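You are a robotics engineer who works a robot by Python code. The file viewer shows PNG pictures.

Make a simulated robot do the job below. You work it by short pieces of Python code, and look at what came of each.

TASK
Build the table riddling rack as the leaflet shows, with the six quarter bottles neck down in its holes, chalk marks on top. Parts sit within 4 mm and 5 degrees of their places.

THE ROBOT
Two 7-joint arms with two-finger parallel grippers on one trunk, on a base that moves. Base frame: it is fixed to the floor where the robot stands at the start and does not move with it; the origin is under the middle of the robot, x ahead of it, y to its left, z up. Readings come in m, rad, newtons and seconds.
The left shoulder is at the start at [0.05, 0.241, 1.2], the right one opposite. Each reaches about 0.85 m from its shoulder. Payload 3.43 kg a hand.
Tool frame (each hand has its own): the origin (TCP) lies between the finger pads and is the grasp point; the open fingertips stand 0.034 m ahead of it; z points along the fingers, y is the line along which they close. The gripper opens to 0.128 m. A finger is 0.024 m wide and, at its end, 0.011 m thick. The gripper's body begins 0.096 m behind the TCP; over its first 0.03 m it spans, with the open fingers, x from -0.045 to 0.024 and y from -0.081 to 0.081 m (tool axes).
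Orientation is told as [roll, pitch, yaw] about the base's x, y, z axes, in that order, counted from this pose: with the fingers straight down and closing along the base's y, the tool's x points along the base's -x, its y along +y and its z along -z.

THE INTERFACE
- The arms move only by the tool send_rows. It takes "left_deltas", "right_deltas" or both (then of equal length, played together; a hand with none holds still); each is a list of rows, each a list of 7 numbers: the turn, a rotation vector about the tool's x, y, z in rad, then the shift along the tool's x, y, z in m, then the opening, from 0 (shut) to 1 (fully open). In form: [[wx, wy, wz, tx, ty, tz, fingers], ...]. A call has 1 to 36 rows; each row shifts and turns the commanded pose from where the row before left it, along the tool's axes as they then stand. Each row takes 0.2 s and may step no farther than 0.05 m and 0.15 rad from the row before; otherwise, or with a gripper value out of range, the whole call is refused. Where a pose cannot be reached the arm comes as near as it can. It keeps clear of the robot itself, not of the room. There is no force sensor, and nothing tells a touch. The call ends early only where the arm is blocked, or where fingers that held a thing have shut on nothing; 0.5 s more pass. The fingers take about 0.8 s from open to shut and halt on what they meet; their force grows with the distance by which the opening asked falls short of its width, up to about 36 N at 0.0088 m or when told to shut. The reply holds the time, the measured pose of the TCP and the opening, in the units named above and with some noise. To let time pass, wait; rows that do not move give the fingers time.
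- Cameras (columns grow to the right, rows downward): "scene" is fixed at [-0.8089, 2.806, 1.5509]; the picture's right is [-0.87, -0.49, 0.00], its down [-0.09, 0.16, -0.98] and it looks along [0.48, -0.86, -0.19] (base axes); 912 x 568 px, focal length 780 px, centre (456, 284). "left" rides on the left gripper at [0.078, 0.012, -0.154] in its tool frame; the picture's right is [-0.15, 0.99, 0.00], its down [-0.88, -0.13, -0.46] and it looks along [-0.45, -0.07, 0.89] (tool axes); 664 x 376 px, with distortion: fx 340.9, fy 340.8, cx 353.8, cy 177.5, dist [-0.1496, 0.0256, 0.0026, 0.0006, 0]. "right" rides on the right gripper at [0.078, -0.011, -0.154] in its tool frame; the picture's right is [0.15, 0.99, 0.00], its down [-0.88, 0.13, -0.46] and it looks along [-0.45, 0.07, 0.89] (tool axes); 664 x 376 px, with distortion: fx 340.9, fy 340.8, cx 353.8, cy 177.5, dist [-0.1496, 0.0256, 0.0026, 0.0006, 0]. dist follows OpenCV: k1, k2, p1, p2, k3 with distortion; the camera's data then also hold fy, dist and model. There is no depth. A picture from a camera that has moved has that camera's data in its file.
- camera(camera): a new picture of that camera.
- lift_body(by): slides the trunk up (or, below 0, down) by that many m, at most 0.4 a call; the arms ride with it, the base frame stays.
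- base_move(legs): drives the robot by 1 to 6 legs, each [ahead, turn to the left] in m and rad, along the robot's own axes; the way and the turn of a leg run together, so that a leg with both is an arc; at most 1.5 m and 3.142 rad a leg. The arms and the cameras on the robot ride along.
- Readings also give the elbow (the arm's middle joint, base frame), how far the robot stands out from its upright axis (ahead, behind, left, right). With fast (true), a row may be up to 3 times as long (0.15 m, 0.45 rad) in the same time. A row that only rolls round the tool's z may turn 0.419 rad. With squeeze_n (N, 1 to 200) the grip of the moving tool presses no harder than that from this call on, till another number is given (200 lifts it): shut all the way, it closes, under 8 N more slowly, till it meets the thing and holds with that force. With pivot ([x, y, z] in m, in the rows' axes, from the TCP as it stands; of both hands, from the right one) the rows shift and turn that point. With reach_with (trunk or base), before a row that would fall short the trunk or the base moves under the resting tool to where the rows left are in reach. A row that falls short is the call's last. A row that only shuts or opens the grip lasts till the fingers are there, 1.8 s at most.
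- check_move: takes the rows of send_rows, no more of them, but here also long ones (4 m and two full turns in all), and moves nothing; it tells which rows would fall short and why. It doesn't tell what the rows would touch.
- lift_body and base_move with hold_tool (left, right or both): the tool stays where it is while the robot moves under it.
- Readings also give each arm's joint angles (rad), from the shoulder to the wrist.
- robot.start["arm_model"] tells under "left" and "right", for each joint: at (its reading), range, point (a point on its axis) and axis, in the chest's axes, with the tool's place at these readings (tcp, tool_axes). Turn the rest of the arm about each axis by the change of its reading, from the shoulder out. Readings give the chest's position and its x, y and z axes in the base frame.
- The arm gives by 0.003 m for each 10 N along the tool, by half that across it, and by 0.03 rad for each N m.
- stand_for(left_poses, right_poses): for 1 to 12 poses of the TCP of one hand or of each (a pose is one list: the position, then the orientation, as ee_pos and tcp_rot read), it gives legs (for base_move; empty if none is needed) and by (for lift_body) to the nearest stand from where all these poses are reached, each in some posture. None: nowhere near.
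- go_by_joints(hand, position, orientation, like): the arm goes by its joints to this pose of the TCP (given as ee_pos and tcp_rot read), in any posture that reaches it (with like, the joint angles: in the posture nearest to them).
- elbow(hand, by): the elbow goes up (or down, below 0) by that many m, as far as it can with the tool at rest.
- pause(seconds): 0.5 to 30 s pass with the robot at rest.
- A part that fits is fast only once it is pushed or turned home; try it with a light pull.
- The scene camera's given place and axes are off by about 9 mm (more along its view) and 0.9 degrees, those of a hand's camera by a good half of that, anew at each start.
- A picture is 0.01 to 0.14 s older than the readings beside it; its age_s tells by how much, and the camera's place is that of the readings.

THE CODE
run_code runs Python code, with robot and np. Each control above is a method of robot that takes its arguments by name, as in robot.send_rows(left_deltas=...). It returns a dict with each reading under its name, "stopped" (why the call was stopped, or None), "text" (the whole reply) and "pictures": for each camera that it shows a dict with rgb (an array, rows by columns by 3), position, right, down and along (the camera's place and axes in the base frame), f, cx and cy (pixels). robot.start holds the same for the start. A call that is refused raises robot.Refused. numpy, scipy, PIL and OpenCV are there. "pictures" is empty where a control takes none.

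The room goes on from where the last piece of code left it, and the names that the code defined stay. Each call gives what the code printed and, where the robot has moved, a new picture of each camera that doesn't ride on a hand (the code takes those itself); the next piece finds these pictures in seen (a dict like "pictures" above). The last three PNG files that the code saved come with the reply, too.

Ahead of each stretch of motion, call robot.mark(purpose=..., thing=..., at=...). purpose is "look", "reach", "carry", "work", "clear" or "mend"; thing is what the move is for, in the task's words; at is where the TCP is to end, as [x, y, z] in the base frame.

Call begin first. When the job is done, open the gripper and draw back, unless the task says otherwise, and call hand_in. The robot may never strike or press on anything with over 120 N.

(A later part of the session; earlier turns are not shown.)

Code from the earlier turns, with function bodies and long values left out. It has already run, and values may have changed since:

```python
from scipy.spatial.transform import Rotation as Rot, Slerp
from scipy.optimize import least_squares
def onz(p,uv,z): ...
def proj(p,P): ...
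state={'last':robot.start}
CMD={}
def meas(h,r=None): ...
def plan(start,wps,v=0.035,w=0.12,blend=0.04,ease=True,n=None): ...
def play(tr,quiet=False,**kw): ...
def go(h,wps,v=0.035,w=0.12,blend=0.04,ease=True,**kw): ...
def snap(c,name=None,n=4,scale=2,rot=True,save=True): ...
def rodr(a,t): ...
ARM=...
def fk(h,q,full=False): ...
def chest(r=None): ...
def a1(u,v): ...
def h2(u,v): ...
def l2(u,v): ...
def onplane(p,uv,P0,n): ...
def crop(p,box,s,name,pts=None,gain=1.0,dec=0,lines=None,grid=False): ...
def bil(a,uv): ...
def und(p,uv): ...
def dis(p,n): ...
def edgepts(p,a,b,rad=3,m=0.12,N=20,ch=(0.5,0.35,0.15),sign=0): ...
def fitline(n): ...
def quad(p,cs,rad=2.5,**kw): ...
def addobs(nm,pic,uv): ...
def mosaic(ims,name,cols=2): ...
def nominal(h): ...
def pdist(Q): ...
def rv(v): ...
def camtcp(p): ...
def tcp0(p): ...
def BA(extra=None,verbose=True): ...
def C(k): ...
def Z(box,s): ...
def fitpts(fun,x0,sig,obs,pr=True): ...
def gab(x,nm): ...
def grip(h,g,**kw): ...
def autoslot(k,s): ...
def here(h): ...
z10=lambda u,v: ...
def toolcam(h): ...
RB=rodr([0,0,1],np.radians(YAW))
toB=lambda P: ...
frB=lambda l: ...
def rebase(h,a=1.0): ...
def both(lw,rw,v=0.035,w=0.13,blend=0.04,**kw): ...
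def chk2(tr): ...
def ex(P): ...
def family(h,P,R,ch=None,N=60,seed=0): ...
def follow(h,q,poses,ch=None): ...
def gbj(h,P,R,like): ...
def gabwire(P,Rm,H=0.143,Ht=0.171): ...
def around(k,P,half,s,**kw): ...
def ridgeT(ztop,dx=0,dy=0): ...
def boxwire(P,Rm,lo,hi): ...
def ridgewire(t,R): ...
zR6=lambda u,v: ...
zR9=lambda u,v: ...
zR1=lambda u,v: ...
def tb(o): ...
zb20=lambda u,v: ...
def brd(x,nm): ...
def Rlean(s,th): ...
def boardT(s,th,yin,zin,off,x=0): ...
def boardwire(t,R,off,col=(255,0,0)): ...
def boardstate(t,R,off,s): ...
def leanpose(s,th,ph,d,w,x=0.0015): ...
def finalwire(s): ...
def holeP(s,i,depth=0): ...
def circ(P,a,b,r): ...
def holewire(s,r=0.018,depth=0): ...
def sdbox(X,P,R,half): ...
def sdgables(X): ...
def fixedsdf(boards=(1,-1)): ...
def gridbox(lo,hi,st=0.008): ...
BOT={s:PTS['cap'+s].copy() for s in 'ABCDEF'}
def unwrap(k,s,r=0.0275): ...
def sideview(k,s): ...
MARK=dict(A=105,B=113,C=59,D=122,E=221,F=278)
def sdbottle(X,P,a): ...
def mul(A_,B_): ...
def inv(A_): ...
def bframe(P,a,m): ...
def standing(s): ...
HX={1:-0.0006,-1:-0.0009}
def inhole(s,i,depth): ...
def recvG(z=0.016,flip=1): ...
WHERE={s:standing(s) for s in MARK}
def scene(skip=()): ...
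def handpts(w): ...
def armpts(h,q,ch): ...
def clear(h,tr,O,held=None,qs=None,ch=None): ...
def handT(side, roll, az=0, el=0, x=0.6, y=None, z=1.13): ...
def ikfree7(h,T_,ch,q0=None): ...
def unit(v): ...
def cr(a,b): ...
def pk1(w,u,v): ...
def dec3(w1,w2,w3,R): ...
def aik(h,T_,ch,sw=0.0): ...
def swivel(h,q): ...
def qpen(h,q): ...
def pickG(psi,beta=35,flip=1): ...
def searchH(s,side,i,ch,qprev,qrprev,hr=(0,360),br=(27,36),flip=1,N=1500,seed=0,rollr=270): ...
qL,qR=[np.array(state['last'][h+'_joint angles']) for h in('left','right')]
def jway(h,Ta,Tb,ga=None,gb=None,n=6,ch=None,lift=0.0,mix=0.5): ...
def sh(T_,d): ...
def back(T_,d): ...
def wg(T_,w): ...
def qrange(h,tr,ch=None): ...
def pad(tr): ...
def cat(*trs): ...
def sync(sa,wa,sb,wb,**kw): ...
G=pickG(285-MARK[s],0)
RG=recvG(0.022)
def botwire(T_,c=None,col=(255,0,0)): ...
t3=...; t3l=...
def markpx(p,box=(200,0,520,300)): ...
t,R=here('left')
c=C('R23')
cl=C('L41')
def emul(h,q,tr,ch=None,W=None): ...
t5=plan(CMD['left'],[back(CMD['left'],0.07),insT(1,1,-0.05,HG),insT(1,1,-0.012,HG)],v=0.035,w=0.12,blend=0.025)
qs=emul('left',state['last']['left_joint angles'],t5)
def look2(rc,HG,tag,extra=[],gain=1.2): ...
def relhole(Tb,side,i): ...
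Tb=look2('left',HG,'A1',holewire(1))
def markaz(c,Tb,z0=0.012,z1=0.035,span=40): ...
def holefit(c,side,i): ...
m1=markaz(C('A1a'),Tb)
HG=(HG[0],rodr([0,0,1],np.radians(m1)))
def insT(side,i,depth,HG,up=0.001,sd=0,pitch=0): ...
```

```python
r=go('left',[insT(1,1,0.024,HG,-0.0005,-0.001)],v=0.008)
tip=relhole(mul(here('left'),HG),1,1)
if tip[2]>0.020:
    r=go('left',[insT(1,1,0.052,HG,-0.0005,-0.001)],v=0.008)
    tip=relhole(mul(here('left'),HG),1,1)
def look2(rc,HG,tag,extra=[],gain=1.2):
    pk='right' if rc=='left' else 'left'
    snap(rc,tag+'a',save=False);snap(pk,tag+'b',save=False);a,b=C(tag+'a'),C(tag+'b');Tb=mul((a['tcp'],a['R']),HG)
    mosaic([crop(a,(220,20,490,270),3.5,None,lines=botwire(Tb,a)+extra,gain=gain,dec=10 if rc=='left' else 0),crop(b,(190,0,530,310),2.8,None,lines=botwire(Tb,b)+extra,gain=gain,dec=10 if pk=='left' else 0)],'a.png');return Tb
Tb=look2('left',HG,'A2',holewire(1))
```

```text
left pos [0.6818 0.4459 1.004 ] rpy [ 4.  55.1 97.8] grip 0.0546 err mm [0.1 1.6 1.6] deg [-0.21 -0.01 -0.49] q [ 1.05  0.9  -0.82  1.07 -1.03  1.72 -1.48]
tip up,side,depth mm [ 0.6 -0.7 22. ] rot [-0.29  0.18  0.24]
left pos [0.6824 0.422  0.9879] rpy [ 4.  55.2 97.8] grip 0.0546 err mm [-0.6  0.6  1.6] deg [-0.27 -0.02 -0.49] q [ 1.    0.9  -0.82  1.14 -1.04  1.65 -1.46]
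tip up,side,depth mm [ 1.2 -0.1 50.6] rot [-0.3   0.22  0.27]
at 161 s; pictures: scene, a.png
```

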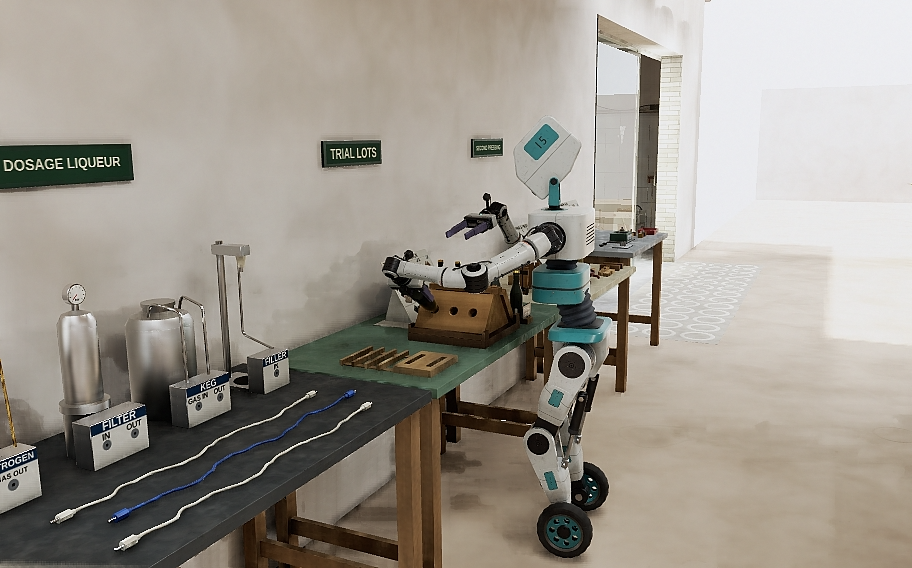

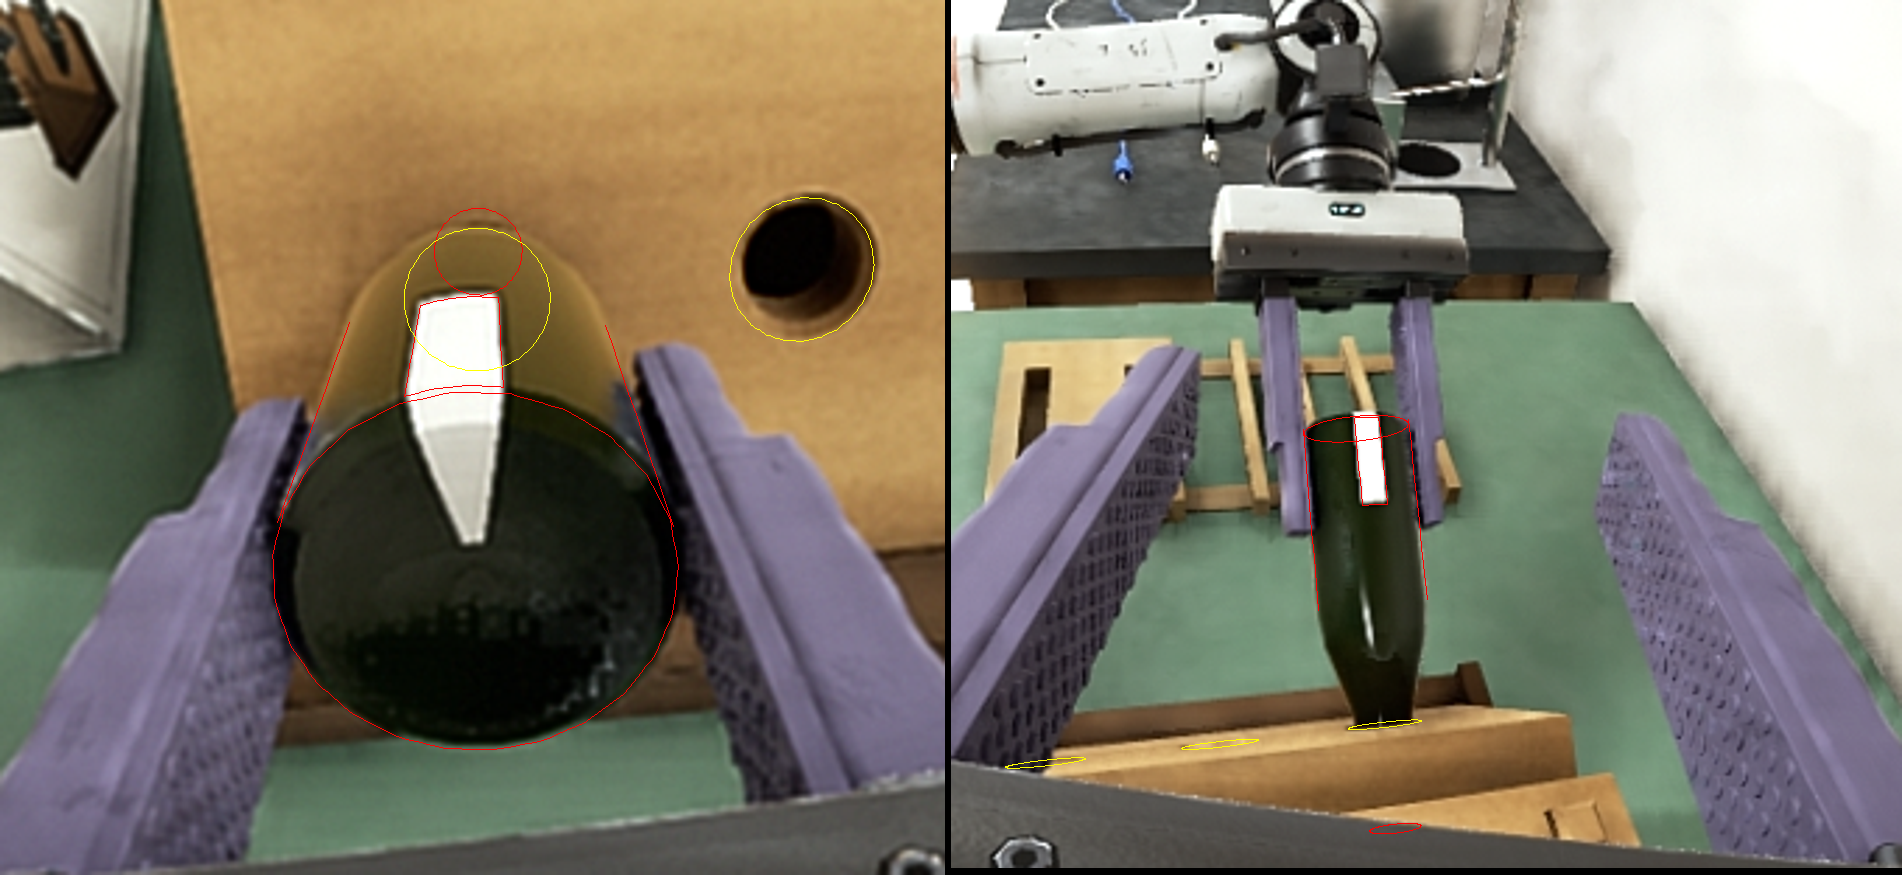

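```python
robot.mark(purpose='work',thing='quarter bottle',at=list(insT(1,1,0.06,HG)[0]))
for d in (0.059,0.063,0.067,0.071):
    r=go('left',[insT(1,1,d,HG,-0.001,-0.001)],v=0.004,ease=False)
    tip=relhole(mul(here('left'),HG),1,1)
    if d-tip[2]>0.004: break
Tb=look2('left',HG,'A3',holewire(1))
```

```text
left pos [0.683  0.4175 0.9841] rpy [ 4.  55.2 97.9] grip 0.0546 err mm [-0.4  1.5  2.2] deg [-0.33 -0.03 -0.43] q [ 0.99  0.89 -0.82  1.15 -1.04  1.64 -1.45]
tip up,side,depth mm [ 1.  -0.8 56.4] rot [-0.29  0.33  0.33]
left pos [0.6832 0.4144 0.9821] rpy [ 4.5 54.9 98.3] grip 0.0546 err mm [-0.4  1.7  2.5] deg [-0.09  0.31 -0.39] q [ 0.98  0.89 -0.82  1.17 -1.04  1.63 -1.44]
tip up,side,depth mm [ 0.2  0.6 60.4] rot [-0.44  0.07 -0.05]
left pos [0.6829 0.4144 0.9821] rpy [ 4.3 54.9 98.3] grip 0.0546 err mm [-0.9  5.   4.8] deg [-0.01  0.22 -0.25] q [ 0.98  0.9  -0.82  1.17 -1.04  1.62 -1.44]
tip up,side,depth mm [ 1.3  0.9 61. ] rot [-0.32  0.03 -0.02]
at 164 s; pictures: scene, a.png
```

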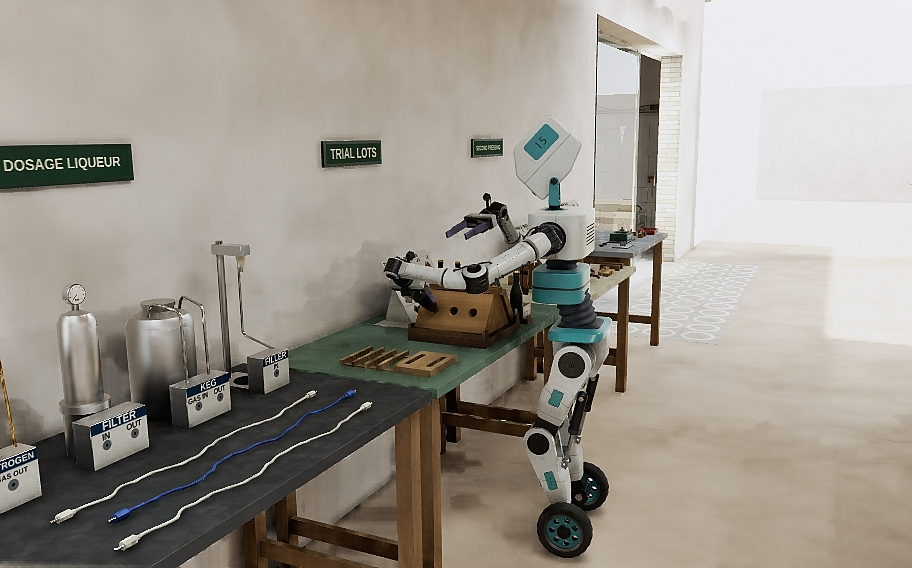

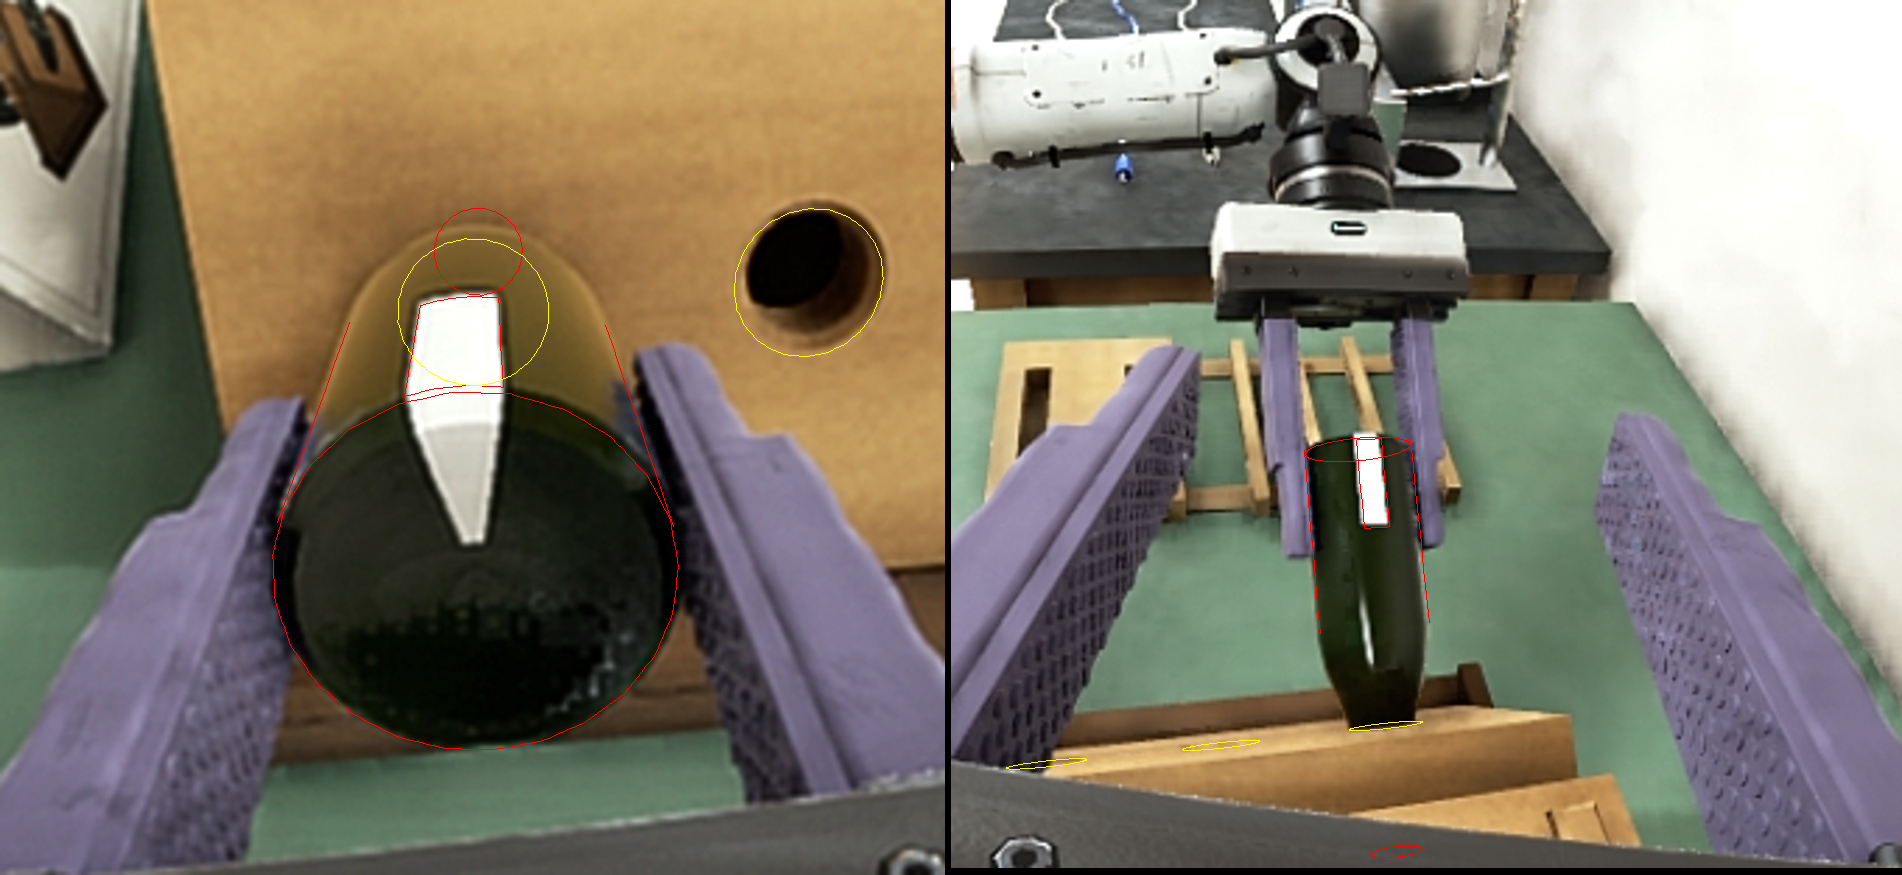

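```python
r=go('left',[insT(1,1,0.065,HG,-0.001,-0.001,1.5)],v=0.002,ease=False)
tip=relhole(mul(here('left'),HG),1,1)
robot.mark(purpose='clear',thing='quarter bottle',at=list(insT(1,1,-0.02,HG)[0]))
r=grip('left',0.066/0.128)
def wires(side,i,pitches=(0,3,6)):
    I=(np.zeros(3),np.eye(3));return sum([botwire(insT(side,i,0.061,I,0.0005,0,p_),None,col) for p_,col in zip(pitches,((255,255,0),(0,255,255),(255,0,255)))],[])
snap('left','A4a',save=False);snap('right','A4b',save=False)
mosaic([crop(C('A4a'),(220,40,490,290),3.5,None,lines=wires(1,1),gain=1.3,dec=10),crop(C('A4b'),(240,120,430,310),5,None,lines=wires(1,1)+finalwire(1),gain=1.2)],'a.png')
```

```text
left pos [0.6818 0.4153 0.9786] rpy [ 4.6 56.6 98.4] grip 0.0546 err mm [-1.8  2.3  3. ] deg [-0.25  0.24 -0.49] q [ 0.97  0.88 -0.82  1.14 -1.02  1.64 -1.47]
tip up,side,depth mm [ 2.   1.7 60.9] rot [-0.48  1.71  0.03]
left pos [0.6841 0.4156 0.9778] rpy [ 4.2 57.1 98.6] grip 0.0654 err mm [0.5 2.6 2.2] deg [-0.72 -0.09  0.13] q [ 0.96  0.89 -0.81  1.14 -1.02  1.62 -1.47]
at 166 s; pictures: scene, a.png
```

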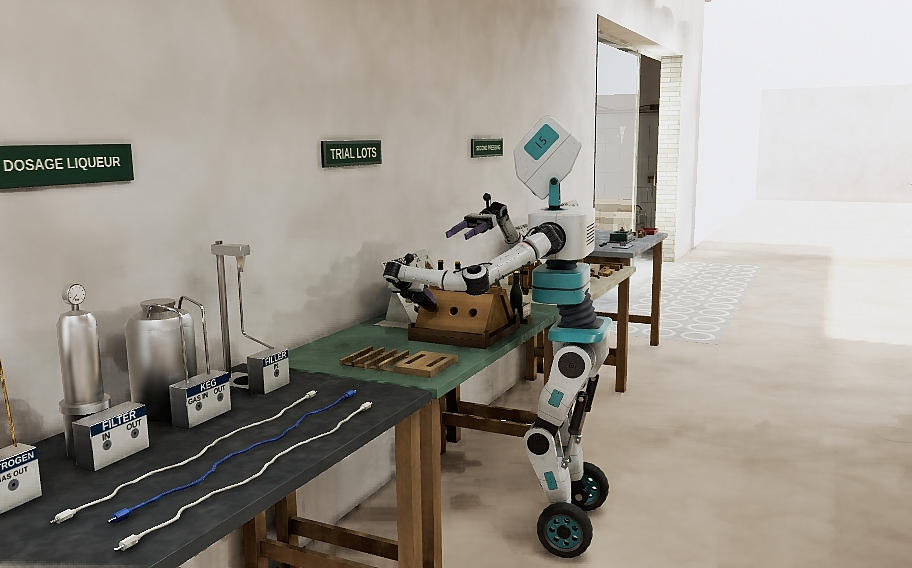

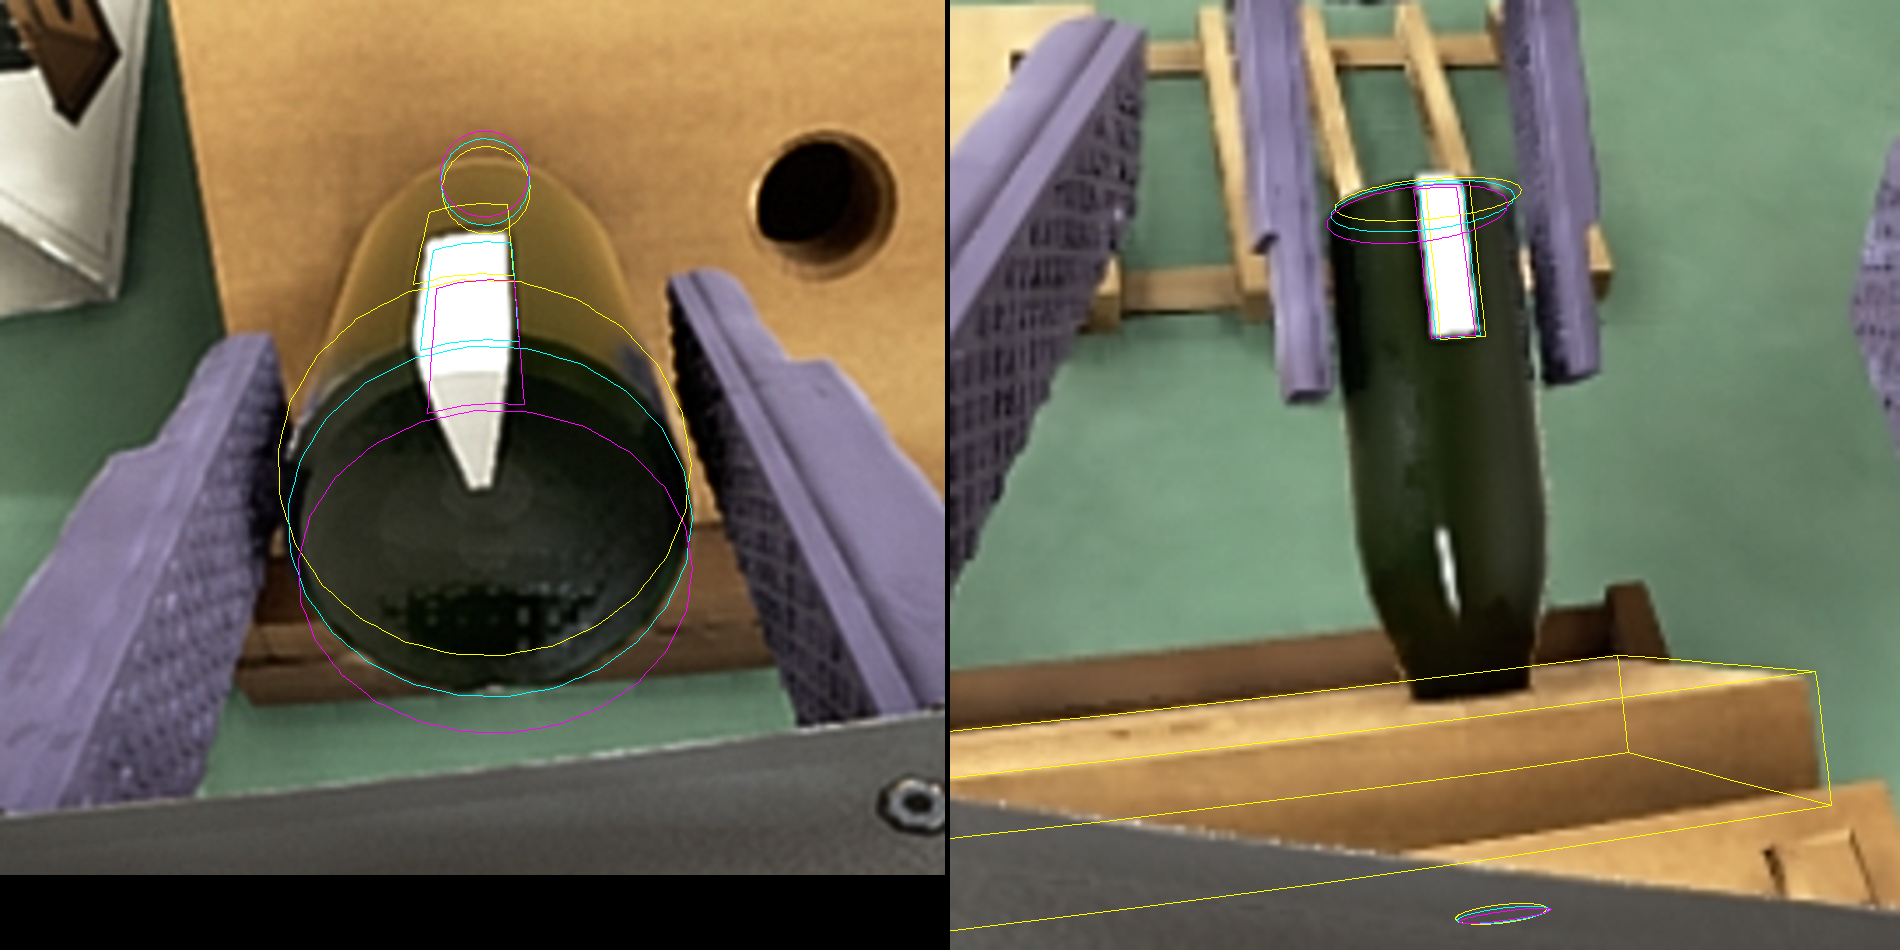

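```python
I4=(np.zeros(3),np.eye(3))
WHERE['A']=insT(1,1,0.061,I4,0.0005,0,2.7)
def qs_now(h): return np.array(state['last'][h+'_joint angles'])
def margin(h,qs):
    r_=ARM[h]['rng'];return np.minimum(qs-r_[:,0],r_[:,1]-qs).min(0).round(2)
def build(s,side,i,v,flip=1,rz=0.022,lift=(0,0,0),pr=True,zup=0.16,retreat=True):
    pk,rc=('right','left') if side==1 else('left','right');G=pickG(v[0]-MARK[s],v[1],flip);H=handT(side,*v[2:]);Tp=mul(standing(s),G);RG=recvG(rz)
    pre=sh(Tp,[0,0,0.11]) if v[1]<20 else sh(back(Tp,0.05),[0,0,0.06])
    top=sh(pre,[0,0,1.075-pre[0][2]])
    t1=plan(CMD[pk],jway(pk,CMD[pk],top,CMD[pk][2],0.085/.128,n=4)+[pre],v=0.045,w=0.14,blend=0.03)
    t2=plan(t1[-1],[wg(Tp,0.072)],v=0.028)
    lift=np.array(lift,float)
    w3=[sh(Tp,[0,0,0.04]),sh(Tp,lift*0.5+[0,0,0.10])]+jway(pk,sh(Tp,lift+[0,0,zup]),mul(H,G),n=5)
    t3=plan(t2[-1],w3,v=0.04,w=0.13,blend=0.03)
    b=back(CMD[rc],0.075) if retreat else CMD[rc]
    tr_=plan(CMD[rc],([b] if retreat else [])+jway(rc,b,back(mul(H,RG),0.085),CMD[rc][2],0.085/.128,n=3),v=0.035,w=0.12,blend=0.02)
    t4=plan(tr_[-1],[wg(mul(H,RG),0.07)]);HG=inv(RG)
    t5=plan(t4[-1],[back(t4[-1],0.07),insT(side,i,-0.05,HG),insT(side,i,0.06,HG)],blend=0.025)
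    cy=dict(s=s,side=side,i=i,pk=pk,rc=rc,G=G,H=H,RG=RG,t1=t1,t2=t2,t3=t3,w3=w3,tr=tr_,t4=t4,t5=t5,v=v,flip=flip,lift=lift,zup=zup)
    if pr:
        qp=emul(pk,qs_now(pk),t1+t2+t3);qr=emul(rc,qs_now(rc),tr_+t4+t5);n=len(t1+t2);O=scene((s,))
        print('rows',len(t1),len(t2),len(t3),len(tr_),len(t5));print(' pk margin',margin(pk,qp),'minq6',qp[:,5].min().round(2),'at pick',qp[n-1].round(2),'at hand',qp[-1].round(2));print(' rc margin',margin(rc,qr),qr[-1].round(2))
        print(' reach',clear(pk,t1+t2,O,qs=qp[:n]),clear(pk,t1+t2,{'own':scene()['bottle'+s]}));print(' carry',clear(pk,t3[2:],O,inv(G),qp[n+2:]));m=len(tr_+t4)
        print(' recv',clear(rc,(tr_+t4)[4:],O,qs=qr[4:m]));print(' ins',clear(rc,[[a,b,0] for a,b,_ in t5],{k:f for k,f in O.items() if k!='board%d'%side},HG,qr[m:]))
    return cy
qL,qR=qs_now('left'),qs_now('right')
v1=searchH('E',1,0,chest(),qR,qL,br=(0,0),rollr=60);v2=searchH('E',1,0,chest(),qR,qL,hr=(170,240),rollr=60)
for v in (v1,v2): cy=build('E',1,0,v,lift=(-0.03,0,0))
```

```text
E flip 1 8.35 [178.27   0.    18.14  17.68 -10.     0.76   0.33   1.23]
   pen 0.0 [ 1.5  0.7 -1.5  0.7 -1.6  1.5  0.2] [ 1.5  0.2 -1.6  0.7  0.2  1.3  1.9] [ 1.8  1.  -1.6  1.4 -0.2  1.  -1.6] [ 1.4  1.3 -1.4  1.4 -0.7  1.6 -1.6]
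E flip 1 7.04 [199.92  34.    -2.2  -24.11  -0.32   0.62   0.3    1.13]
   pen 0.0 [ 1.1  1.2 -1.3  1.5 -1.8  0.8  0.2] [ 1.7  0.7 -1.5  2.2 -1.8  0.7 -2.2] [ 1.4  0.9 -1.5  1.4 -0.1  1.6 -1.6] [ 1.4  1.3 -1.4  1.4 -0.7  1.6 -1.6]
rows 17 6 24 12 15
 pk margin [1.4  0.37 1.59 0.28 0.79 0.   0.74] minq6 1.04 at pick [ 1.28  0.6  -0.97  0.68 -2.06  1.64  0.19] at hand [ 1.21 -0.03 -0.33  0.66 -1.1   1.5   2.26]
 rc margin [1.79 1.16 1.75 0.94 1.84 0.23 1.48] [ 0.74  1.17 -0.73  1.55 -0.92  1.48 -1.46]
 reach {'hand': (0.017, 'leaflet', 22), 'arm': (0.087, 'bottleC', 0)} {'hand': (0.006, 'own', 22)}
 carry {'hand': (0.05, 'leaflet', 0), 'held': (0.022, 'bottleD', 5), 'arm': (0.071, 'bottleB', 21)}
 recv {'hand': (0.03, 'bottleA', 0), 'arm': (0.2, 'bottleA', 12)}
 ins {'hand': (0.009, 'bottleA', 14), 'held': (0.021, 'bottleA', 9), 'arm': (0.172, 'bottleA', 14)}
rows 16 6 32 10 13
 pk margin [1.71 0.94 1.52 0.27 0.87 0.6  0.68] minq6 1.01 at pick [ 0.74  1.05 -0.74  1.45 -2.    1.01  0.07] at hand [ 1.26  0.54 -1.05  2.23 -1.89  1.03 -2.32]
 rc margin [1.87 1.09 1.75 0.9  1.84 0.   1.48] [ 0.76  1.17 -0.76  1.55 -0.9   1.47 -1.46]
 reach {'hand': (0.012, 'leaflet', 21), 'arm': (0.064, 'bottleC', 21)} {'hand': (0.009, 'own', 21)}
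 carry {'hand': (0.023, 'bottleD', 8), 'held': (0.025, 'bottleD', 9), 'arm': (0.102, 'bottleC', 29)}
 recv {'hand': (0.029, 'bottleA', 0), 'arm': (0.093, 'bottleA', 10)}
 ins {'hand': (0.009, 'bottleA', 12), 'held': (0.026, 'bottleA', 12), 'arm': (0.099, 'bottleA', 0)}
at 166 s; pictures: none, as the robot has not moved
```

```python
for v in ([185,30,0,-15,0,0.64,0.30,1.15],[200,30,0,-15,0,0.64,0.30,1.15],[215,30,0,-15,0,0.64,0.30,1.15],[230,30,0,-15,0,0.64,0.30,1.15]):
    print(v);cy=build('E',1,0,v,lift=(-0.03,-0.01,0),zup=0.2)
```

```text
[185, 30, 0, -15, 0, 0.64, 0.3, 1.15]
rows 16 6 34 10 13
 pk margin [1.8  0.86 1.77 0.27 0.68 0.44 0.3 ] minq6 1.03 at pick [ 0.81  0.99 -0.79  1.48 -2.18  1.16  0.44] at hand [ 1.06  0.46 -0.77  1.98 -1.55  1.1  -2.71]
 rc margin [1.88 1.15 1.75 0.92 1.84 0.13 1.48] [ 0.73  1.16 -0.71  1.55 -0.93  1.49 -1.45]
 reach {'hand': (0.015, 'leaflet', 20), 'arm': (0.056, 'bottleC', 21)} {'hand': (0.009, 'own', 21)}
 carry {'hand': (0.045, 'leaflet', 0), 'held': (0.033, 'bottleD', 11), 'arm': (0.068, 'bottleB', 31)}
 recv {'hand': (0.034, 'bottleA', 0), 'arm': (0.113, 'bottleA', 10)}
 ins {'hand': (0.009, 'bottleA', 12), 'held': (0.026, 'bottleA', 12), 'arm': (0.119, 'bottleA', 0)}
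[200, 30, 0, -15, 0, 0.64, 0.3, 1.15]
rows 16 6 33 10 13
 pk margin [1.79 0.91 1.68 0.27 0.88 0.51 0.26] minq6 1.03 at pick [ 0.81  1.01 -0.77  1.4  -1.99  1.1   0.05] at hand [ 1.17  0.51 -0.88  2.05 -1.67  1.06 -2.74]
 rc margin [1.88 1.15 1.75 0.92 1.84 0.13 1.48] [ 0.73  1.16 -0.71  1.55 -0.93  1.49 -1.45]
 reach {'hand': (0.012, 'leaflet', 21), 'arm': (0.071, 'bottleC', 21)} {'hand': (0.009, 'own', 21)}
 carry {'hand': (0.055, 'leaflet', 0), 'held': (0.044, 'leaflet', 0), 'arm': (0.086, 'bottleC', 30)}
 recv {'hand': (0.034, 'bottleA', 0), 'arm': (0.113, 'bottleA', 10)}
 ins {'hand': (0.009, 'bottleA', 12), 'held': (0.026, 'bottleA', 12), 'arm': (0.119, 'bottleA', 0)}
[215, 30, 0, -15, 0, 0.64, 0.3, 1.15]
rows 16 6 33 10 13
 pk margin [1.7  0.93 1.59 0.28 0.9  0.51 0.25] minq6 1.03 at pick [ 0.84  1.   -0.76  1.27 -1.8   1.12 -0.36] at hand [ 1.27  0.53 -0.98  2.14 -1.84  1.06 -2.75]
 rc margin [1.88 1.15 1.75 0.92 1.84 0.13 1.48] [ 0.73  1.16 -0.71  1.55 -0.93  1.49 -1.45]
 reach {'hand': (0.019, 'leaflet', 21), 'arm': (0.086, 'bottleC', 21)} {'hand': (0.009, 'own', 21)}
 carry {'hand': (0.051, 'bottleF', 0), 'held': (0.044, 'leaflet', 0), 'arm': (0.103, 'bottleC', 30)}
 recv {'hand': (0.034, 'bottleA', 0), 'arm': (0.113, 'bottleA', 10)}
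 ins {'hand': (0.009, 'bottleA', 12), 'held': (0.026, 'bottleA', 12), 'arm': (0.119, 'bottleA', 0)}
[230, 30, 0, -15, 0, 0.64, 0.3, 1.15]
rows 16 6 33 10 13
 pk margin [1.62 0.94 1.5  0.28 0.83 0.44 0.25] minq6 1.03 at pick [ 0.91  0.94 -0.76  1.09 -1.66  1.22 -0.77] at hand [ 1.35  0.54 -1.07  2.23 -2.03  1.07 -2.75]
 rc margin [1.88 1.15 1.75 0.92 1.84 0.13 1.48] [ 0.73  1.16 -0.71  1.55 -0.93  1.49 -1.45]
 reach {'hand': (0.019, 'bottleF', 21), 'arm': (0.089, 'bottleC', 0)} {'hand': (0.009, 'own', 21)}
 carry {'hand': (0.043, 'bottleF', 0), 'held': (0.043, 'leaflet', 0), 'arm': (0.118, 'bottleC', 30)}
 recv {'hand': (0.034, 'bottleA', 0), 'arm': (0.113, 'bottleA', 10)}
 ins {'hand': (0.009, 'bottleA', 12), 'held': (0.026, 'bottleA', 12), 'arm': (0.119, 'bottleA', 0)}
at 166 s; pictures: none, as the robot has not moved
```

```python
def stage1(cy):
    pk,rc=cy['pk'],cy['rc']
    ok=chk2(cat({pk:cy['t1'],rc:cy['tr']},{pk:cy['t2']+cy['t3']},{rc:cy['t4']}))
    if not ok: return False
    robot.mark(purpose='reach',thing='quarter bottle',at=[float(x) for x in cy['t2'][-1][0]])
    r=play({pk:cy['t1'],rc:cy['tr']});print(r[pk+'_elbow'])
    k=cy['s']+'pre';snap(pk,k,save=False);c=C(k)
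    crop(c,(170,0,550,310),4,'a.png',lines=botwire(standing(cy['s']),c),gain=1.4,dec=10 if pk=='left' else 0);return True
rebase('left',0.5);rebase('right',0.6)
cy=build('E',1,0,[215,30,-25,-17,0,0.64,0.30,1.15],lift=(-0.03,-0.01,0),zup=0.2)
stage1(cy)
```

```text
rows 16 6 31 10 13
 pk margin [1.82 0.89 1.74 0.28 0.9  0.51 0.35] minq6 1.03 at pick [ 0.84  1.   -0.76  1.27 -1.79  1.12 -0.36] at hand [ 1.1   0.49 -0.82  2.04 -1.64  1.07 -2.65]
 rc margin [1.86 1.14 1.75 0.9  1.84 0.1  1.48] [ 0.72  1.16 -0.7   1.55 -0.93  1.49 -1.45]
 reach {'hand': (0.019, 'leaflet', 21), 'arm': (0.086, 'bottleC', 21)} {'hand': (0.009, 'own', 21)}
 carry {'hand': (0.051, 'bottleF', 0), 'held': (0.043, 'leaflet', 0), 'arm': (0.076, 'bottleC', 28)}
 recv {'hand': (0.032, 'bottleA', 0), 'arm': (0.112, 'bottleA', 10)}
 ins {'hand': (0.009, 'bottleA', 12), 'held': (0.026, 'bottleA', 12), 'arm': (0.118, 'bottleA', 0)}
58 every row is in reach
right pos [ 0.8775 -0.2662  0.9988] rpy [  -0.1   30.3 -144.9] grip 0.0852 err mm [2.5 0.5 2.1] deg [ 0.26 -0.2   0.16] q [ 0.97  1.1  -0.69  1.41 -1.73  1.34 -0.3 ]
left pos [0.655  0.362  1.1499] rpy [ 90.   65.  166.5] grip 0.0843 err mm [ 0.3  0.7 -0.1] deg [0.   0.03 0.02] q [ 1.08  0.75 -0.75  1.04 -0.48  1.88 -0.92]
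[0.4969, -0.4083, 1.1277]
at 170 s; pictures: scene, a.png
```

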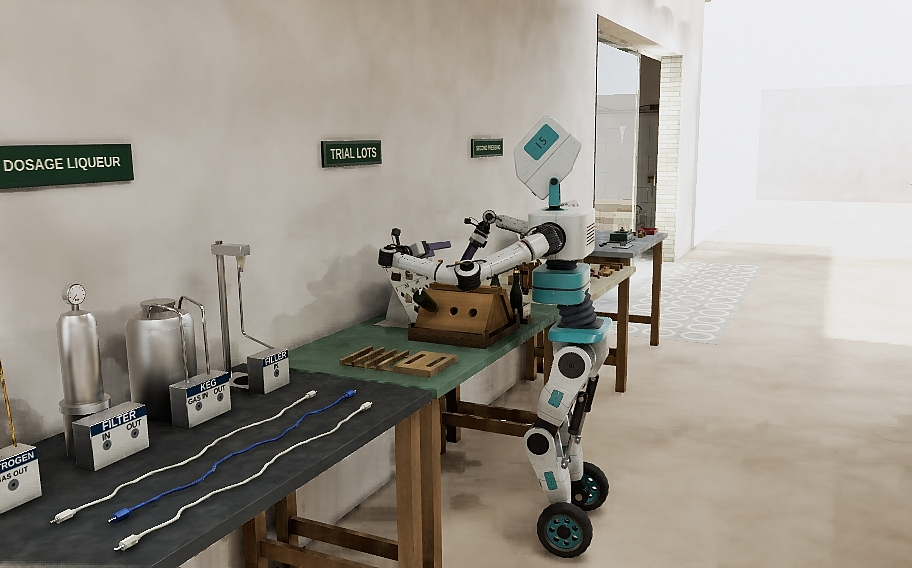

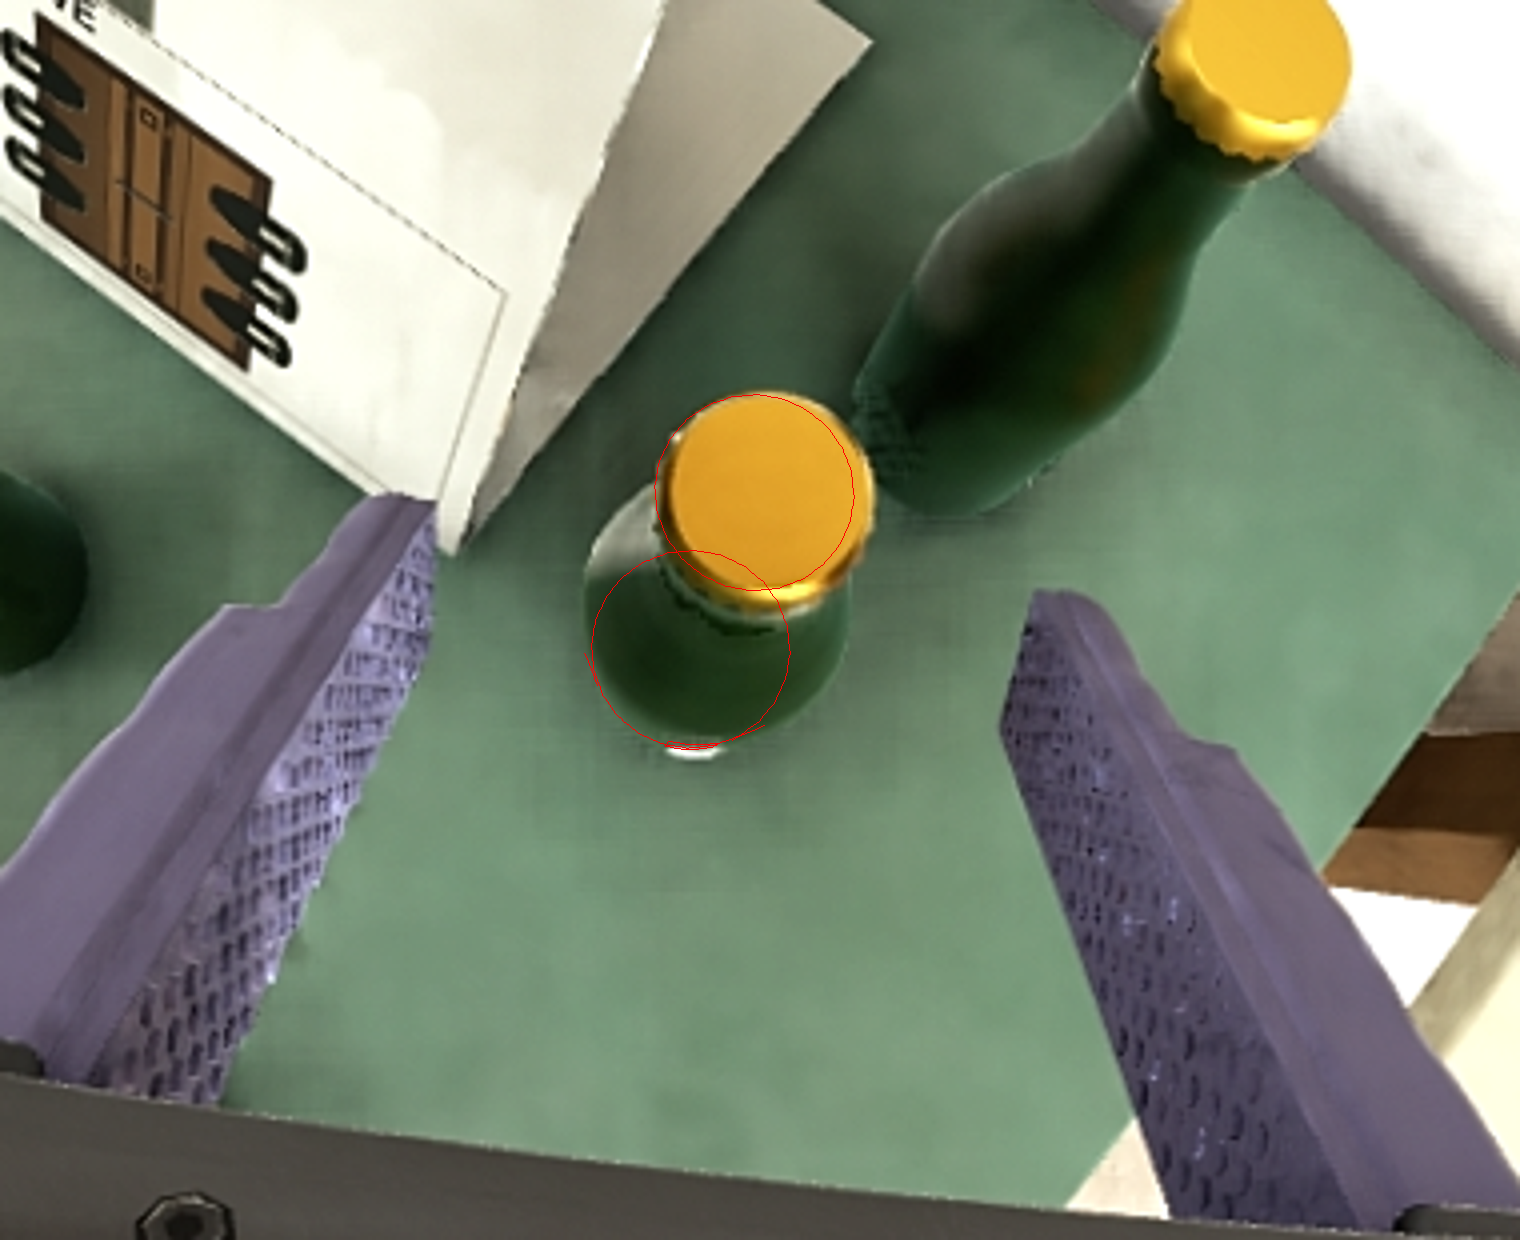

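```python
zp=Z((170,0),4);c=C('Epre')
print('F',onz(c,zp(1258,38),1.0005),BOT['F'],'leaflet foot',onz(c,zp(875,42),0.8),onz(c,zp(455,556),0.8))
def stage2(cy,uv=None):
    s,pk,rc,G,H=cy['s'],cy['pk'],cy['rc'],cy['G'],cy['H']
    if uv is not None: BOT[s][:2]=onz(C(s+'pre'),zp(*uv),1.0005)[:2];WHERE[s]=standing(s);print(BOT[s])
    Tp=mul(standing(s),G);rebase(pk,0.6)
    r=go(pk,[wg(Tp,0.072)],v=0.028)
    if r['stopped'] or np.abs(meas(pk)[0]-Tp[0]).max()>0.005: return False
    r=grip(pk,0)
    snap(pk,s+'g',save=False);c=C(s+'g');Ga=mul(inv(standing(s)),(c['tcp'],c['R']));d=Ga[0]-G[0];d-=G[1][:,1]*(d@G[1][:,1]);cy['Ga']=(G[0]+d,G[1]);print('grasp offset',d)
    if not 0.052<r[pk+'_grip_width']<0.057: return False
    t3=plan(CMD[pk],cy['w3'],v=0.04,w=0.13,blend=0.03)
    if not chk2({pk:t3}): return False
    robot.mark(purpose='carry',thing='quarter bottle',at=[float(x) for x in t3[-1][0]])
    r=play({pk:t3});print(r[pk+'_elbow'])
    snap(pk,s+'h1',save=False);snap(rc,s+'h2',save=False);c,cl=C(s+'h1'),C(s+'h2');Tb=mul((c['tcp'],c['R']),inv(cy['Ga']));cy['Tb']=Tb
    mosaic([crop(x,(180,0,540,310),2.6,None,lines=botwire(Tb,x),gain=1.2,dec=10 if x['cam']=='left' else 0) for x in(c,cl)],'a.png');markaz(cl,Tb);return True
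stage2(cy,(766,491))
```

```text
F [ 0.9976 -0.2552  1.0005] [ 0.9963 -0.2562  0.9995] leaflet foot [ 1.0685 -0.1657  0.8   ] [ 0.8754 -0.1849  0.8   ]
[ 0.9014 -0.2499  1.0007]
right pos [ 0.896  -0.2541  0.8926] rpy [  -0.1   30.1 -144.7] grip 0.0721 err mm [-0.5 -0.8 -0.8] deg [ 0.12 -0.08  0.36] q [ 0.84  0.99 -0.75  1.26 -1.79  1.13 -0.38]
right pos [ 0.8958 -0.2539  0.893 ] rpy [  -0.1   30.1 -144.7] grip 0.054 err mm [-0.7 -0.6 -0.4] deg [ 0.12 -0.08  0.36] q [ 0.84  0.99 -0.75  1.26 -1.8   1.13 -0.38]
grasp offset [ 0.0005 -0.     -0.0005]
31 every row is in reach
right pos [0.6228 0.2117 1.156 ] rpy [ 50.  -48.   34.7] grip 0.054 err mm [1.6 3.2 0.9] deg [-0.1  -0.17 -0.28] q [ 1.11  0.48 -0.83  2.03 -1.65  1.07 -2.64]
[0.599, -0.245, 1.0857]
mark from -14.8 to 11.2
at 179 s; pictures: scene, a.png
```

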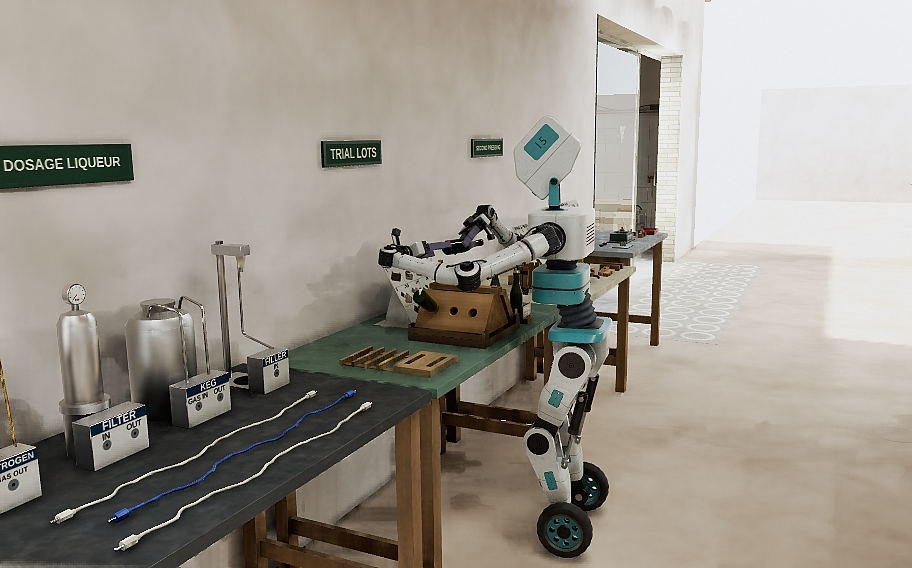

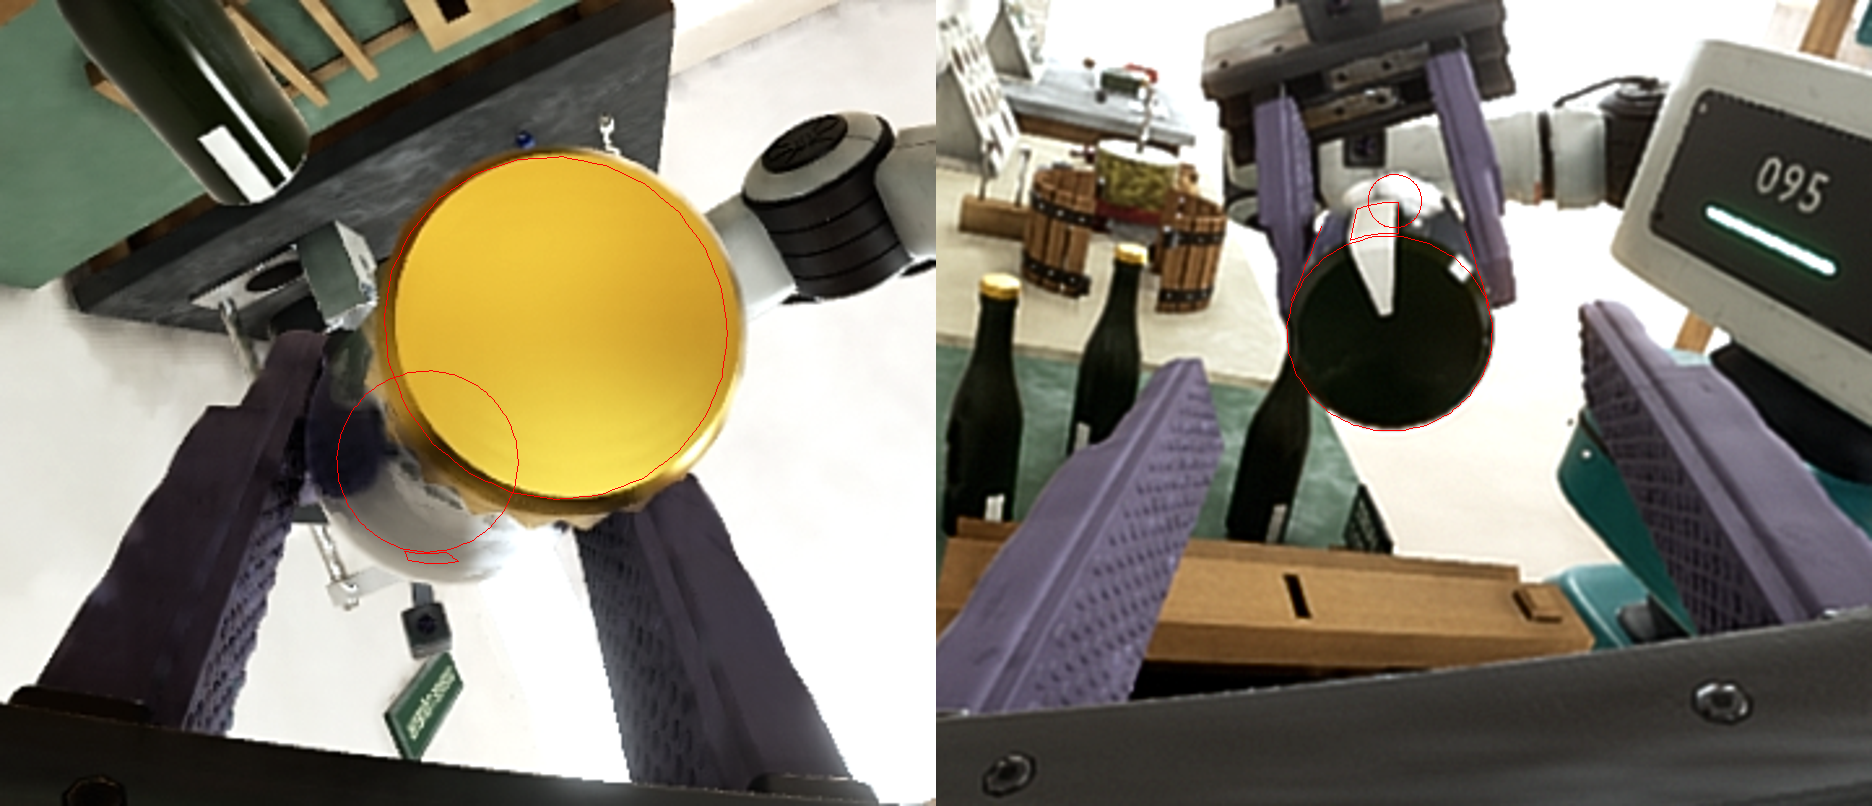

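```python
def stage3(cy,rz=0.016,dm=0):
    s,pk,rc,side,i=cy['s'],cy['pk'],cy['rc'],cy['side'],cy['i'];Tb=mul(cy['Tb'],(np.zeros(3),rodr([0,0,1],np.radians(dm))));RG=recvG(rz)
    rebase(rc,0.6);robot.mark(purpose='reach',thing='quarter bottle',at=[float(x) for x in mul(Tb,RG)[0]])
    r=go(rc,[wg(mul(Tb,RG),0.07)],v=0.028);e=mul(inv(Tb),here(rc))[0]-RG[0];print('recv err',e)
    if r['stopped'] or np.abs(e).max()>0.004: return False
    r=grip(rc,0)
    if not 0.052<r[rc+'_grip_width']<0.057: return False
    HG=mul(inv(here(rc)),mul(here(pk),inv(cy['Ga'])));print('HG',HG[0],np.degrees(Rot.from_matrix(HG[1]).as_rotvec()));HG=(np.array([HG[0][0]*0.7,0,HG[0][2]]),np.eye(3))
    robot.mark(purpose='clear',thing='quarter bottle',at=[float(x) for x in CMD[pk][0]])
    r=grip(pk,0.085/0.128)
    snap(rc,s+'m',save=False);c=C(s+'m');m=markaz(c,mul((c['tcp'],c['R']),HG))
    if abs(m)<8: HG=(HG[0],rodr([0,0,1],np.radians(m)))
    cy['HG']=HG;rebase(rc,0.5)
    t5=plan(CMD[rc],[back(CMD[rc],0.075),insT(side,i,-0.055,HG),insT(side,i,-0.008,HG)],v=0.035,w=0.12,blend=0.025)
    Tpk=here(pk);X=Tpk[0]+handpts(0.085)@Tpk[1].T;print('bottle to other hand',min(sdbottle(X,*(lambda T_:(T_[0],T_[1][:,2]))(mul(P,HG))).min() for P in t5).round(3))
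    if not chk2({rc:t5}): return False
    robot.mark(purpose='carry',thing='quarter bottle',at=[float(x) for x in insT(side,i,0.061,HG)[0]])
    r=play({rc:t5})
    Tb=look2(rc,HG,s+'1',holewire(side));relhole(Tb,side,i);markaz(C(s+'1a'),Tb);return True
stage3(cy,0.016,-1.8)
```

```text
left pos [0.6371 0.2867 1.1514] rpy [ 90.2  63.4 166.2] grip 0.0715 err mm [-0.7 -0.2  0.7] deg [-0.03  0.02 -0.24] q [ 0.99  0.76 -0.75  1.35 -0.48  1.64 -0.85]
recv err [0.0014 0.0007 0.0012]
left pos [0.6373 0.2865 1.1516] rpy [ 90.1  63.5 166.2] grip 0.0545 err mm [-0.5 -0.4  0.9] deg [-0.05 -0.15 -0.13] q [ 0.99  0.76 -0.75  1.35 -0.48  1.64 -0.84]
HG [-0.0005 -0.0007 -0.0172] [0.2084 0.1009 1.6039]
right pos [0.6223 0.2106 1.1555] rpy [ 50.2 -48.   34.5] grip 0.0853 err mm [1.1 2.1 0.4] deg [-0.01 -0.04 -0.22] q [ 1.11  0.48 -0.83  2.03 -1.64  1.07 -2.64]
mark from -13.2 to 13.0
bottle to other hand 0.015
12 every row is in reach
left pos [0.5993 0.468  1.0225] rpy [-0.4 55.  93. ] grip 0.0545 err mm [ 0.2  0.6 -2.1] deg [ 0.   -0.13 -0.08] q [ 0.85  1.19 -0.7   1.38 -0.88  1.68 -1.5 ]
tip up,side,depth mm [-1.  -0.2 -7.5] rot [-0.04 -0.03  0.12]
mark from -13.0 to 13.2
at 186 s; pictures: scene, a.png
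```

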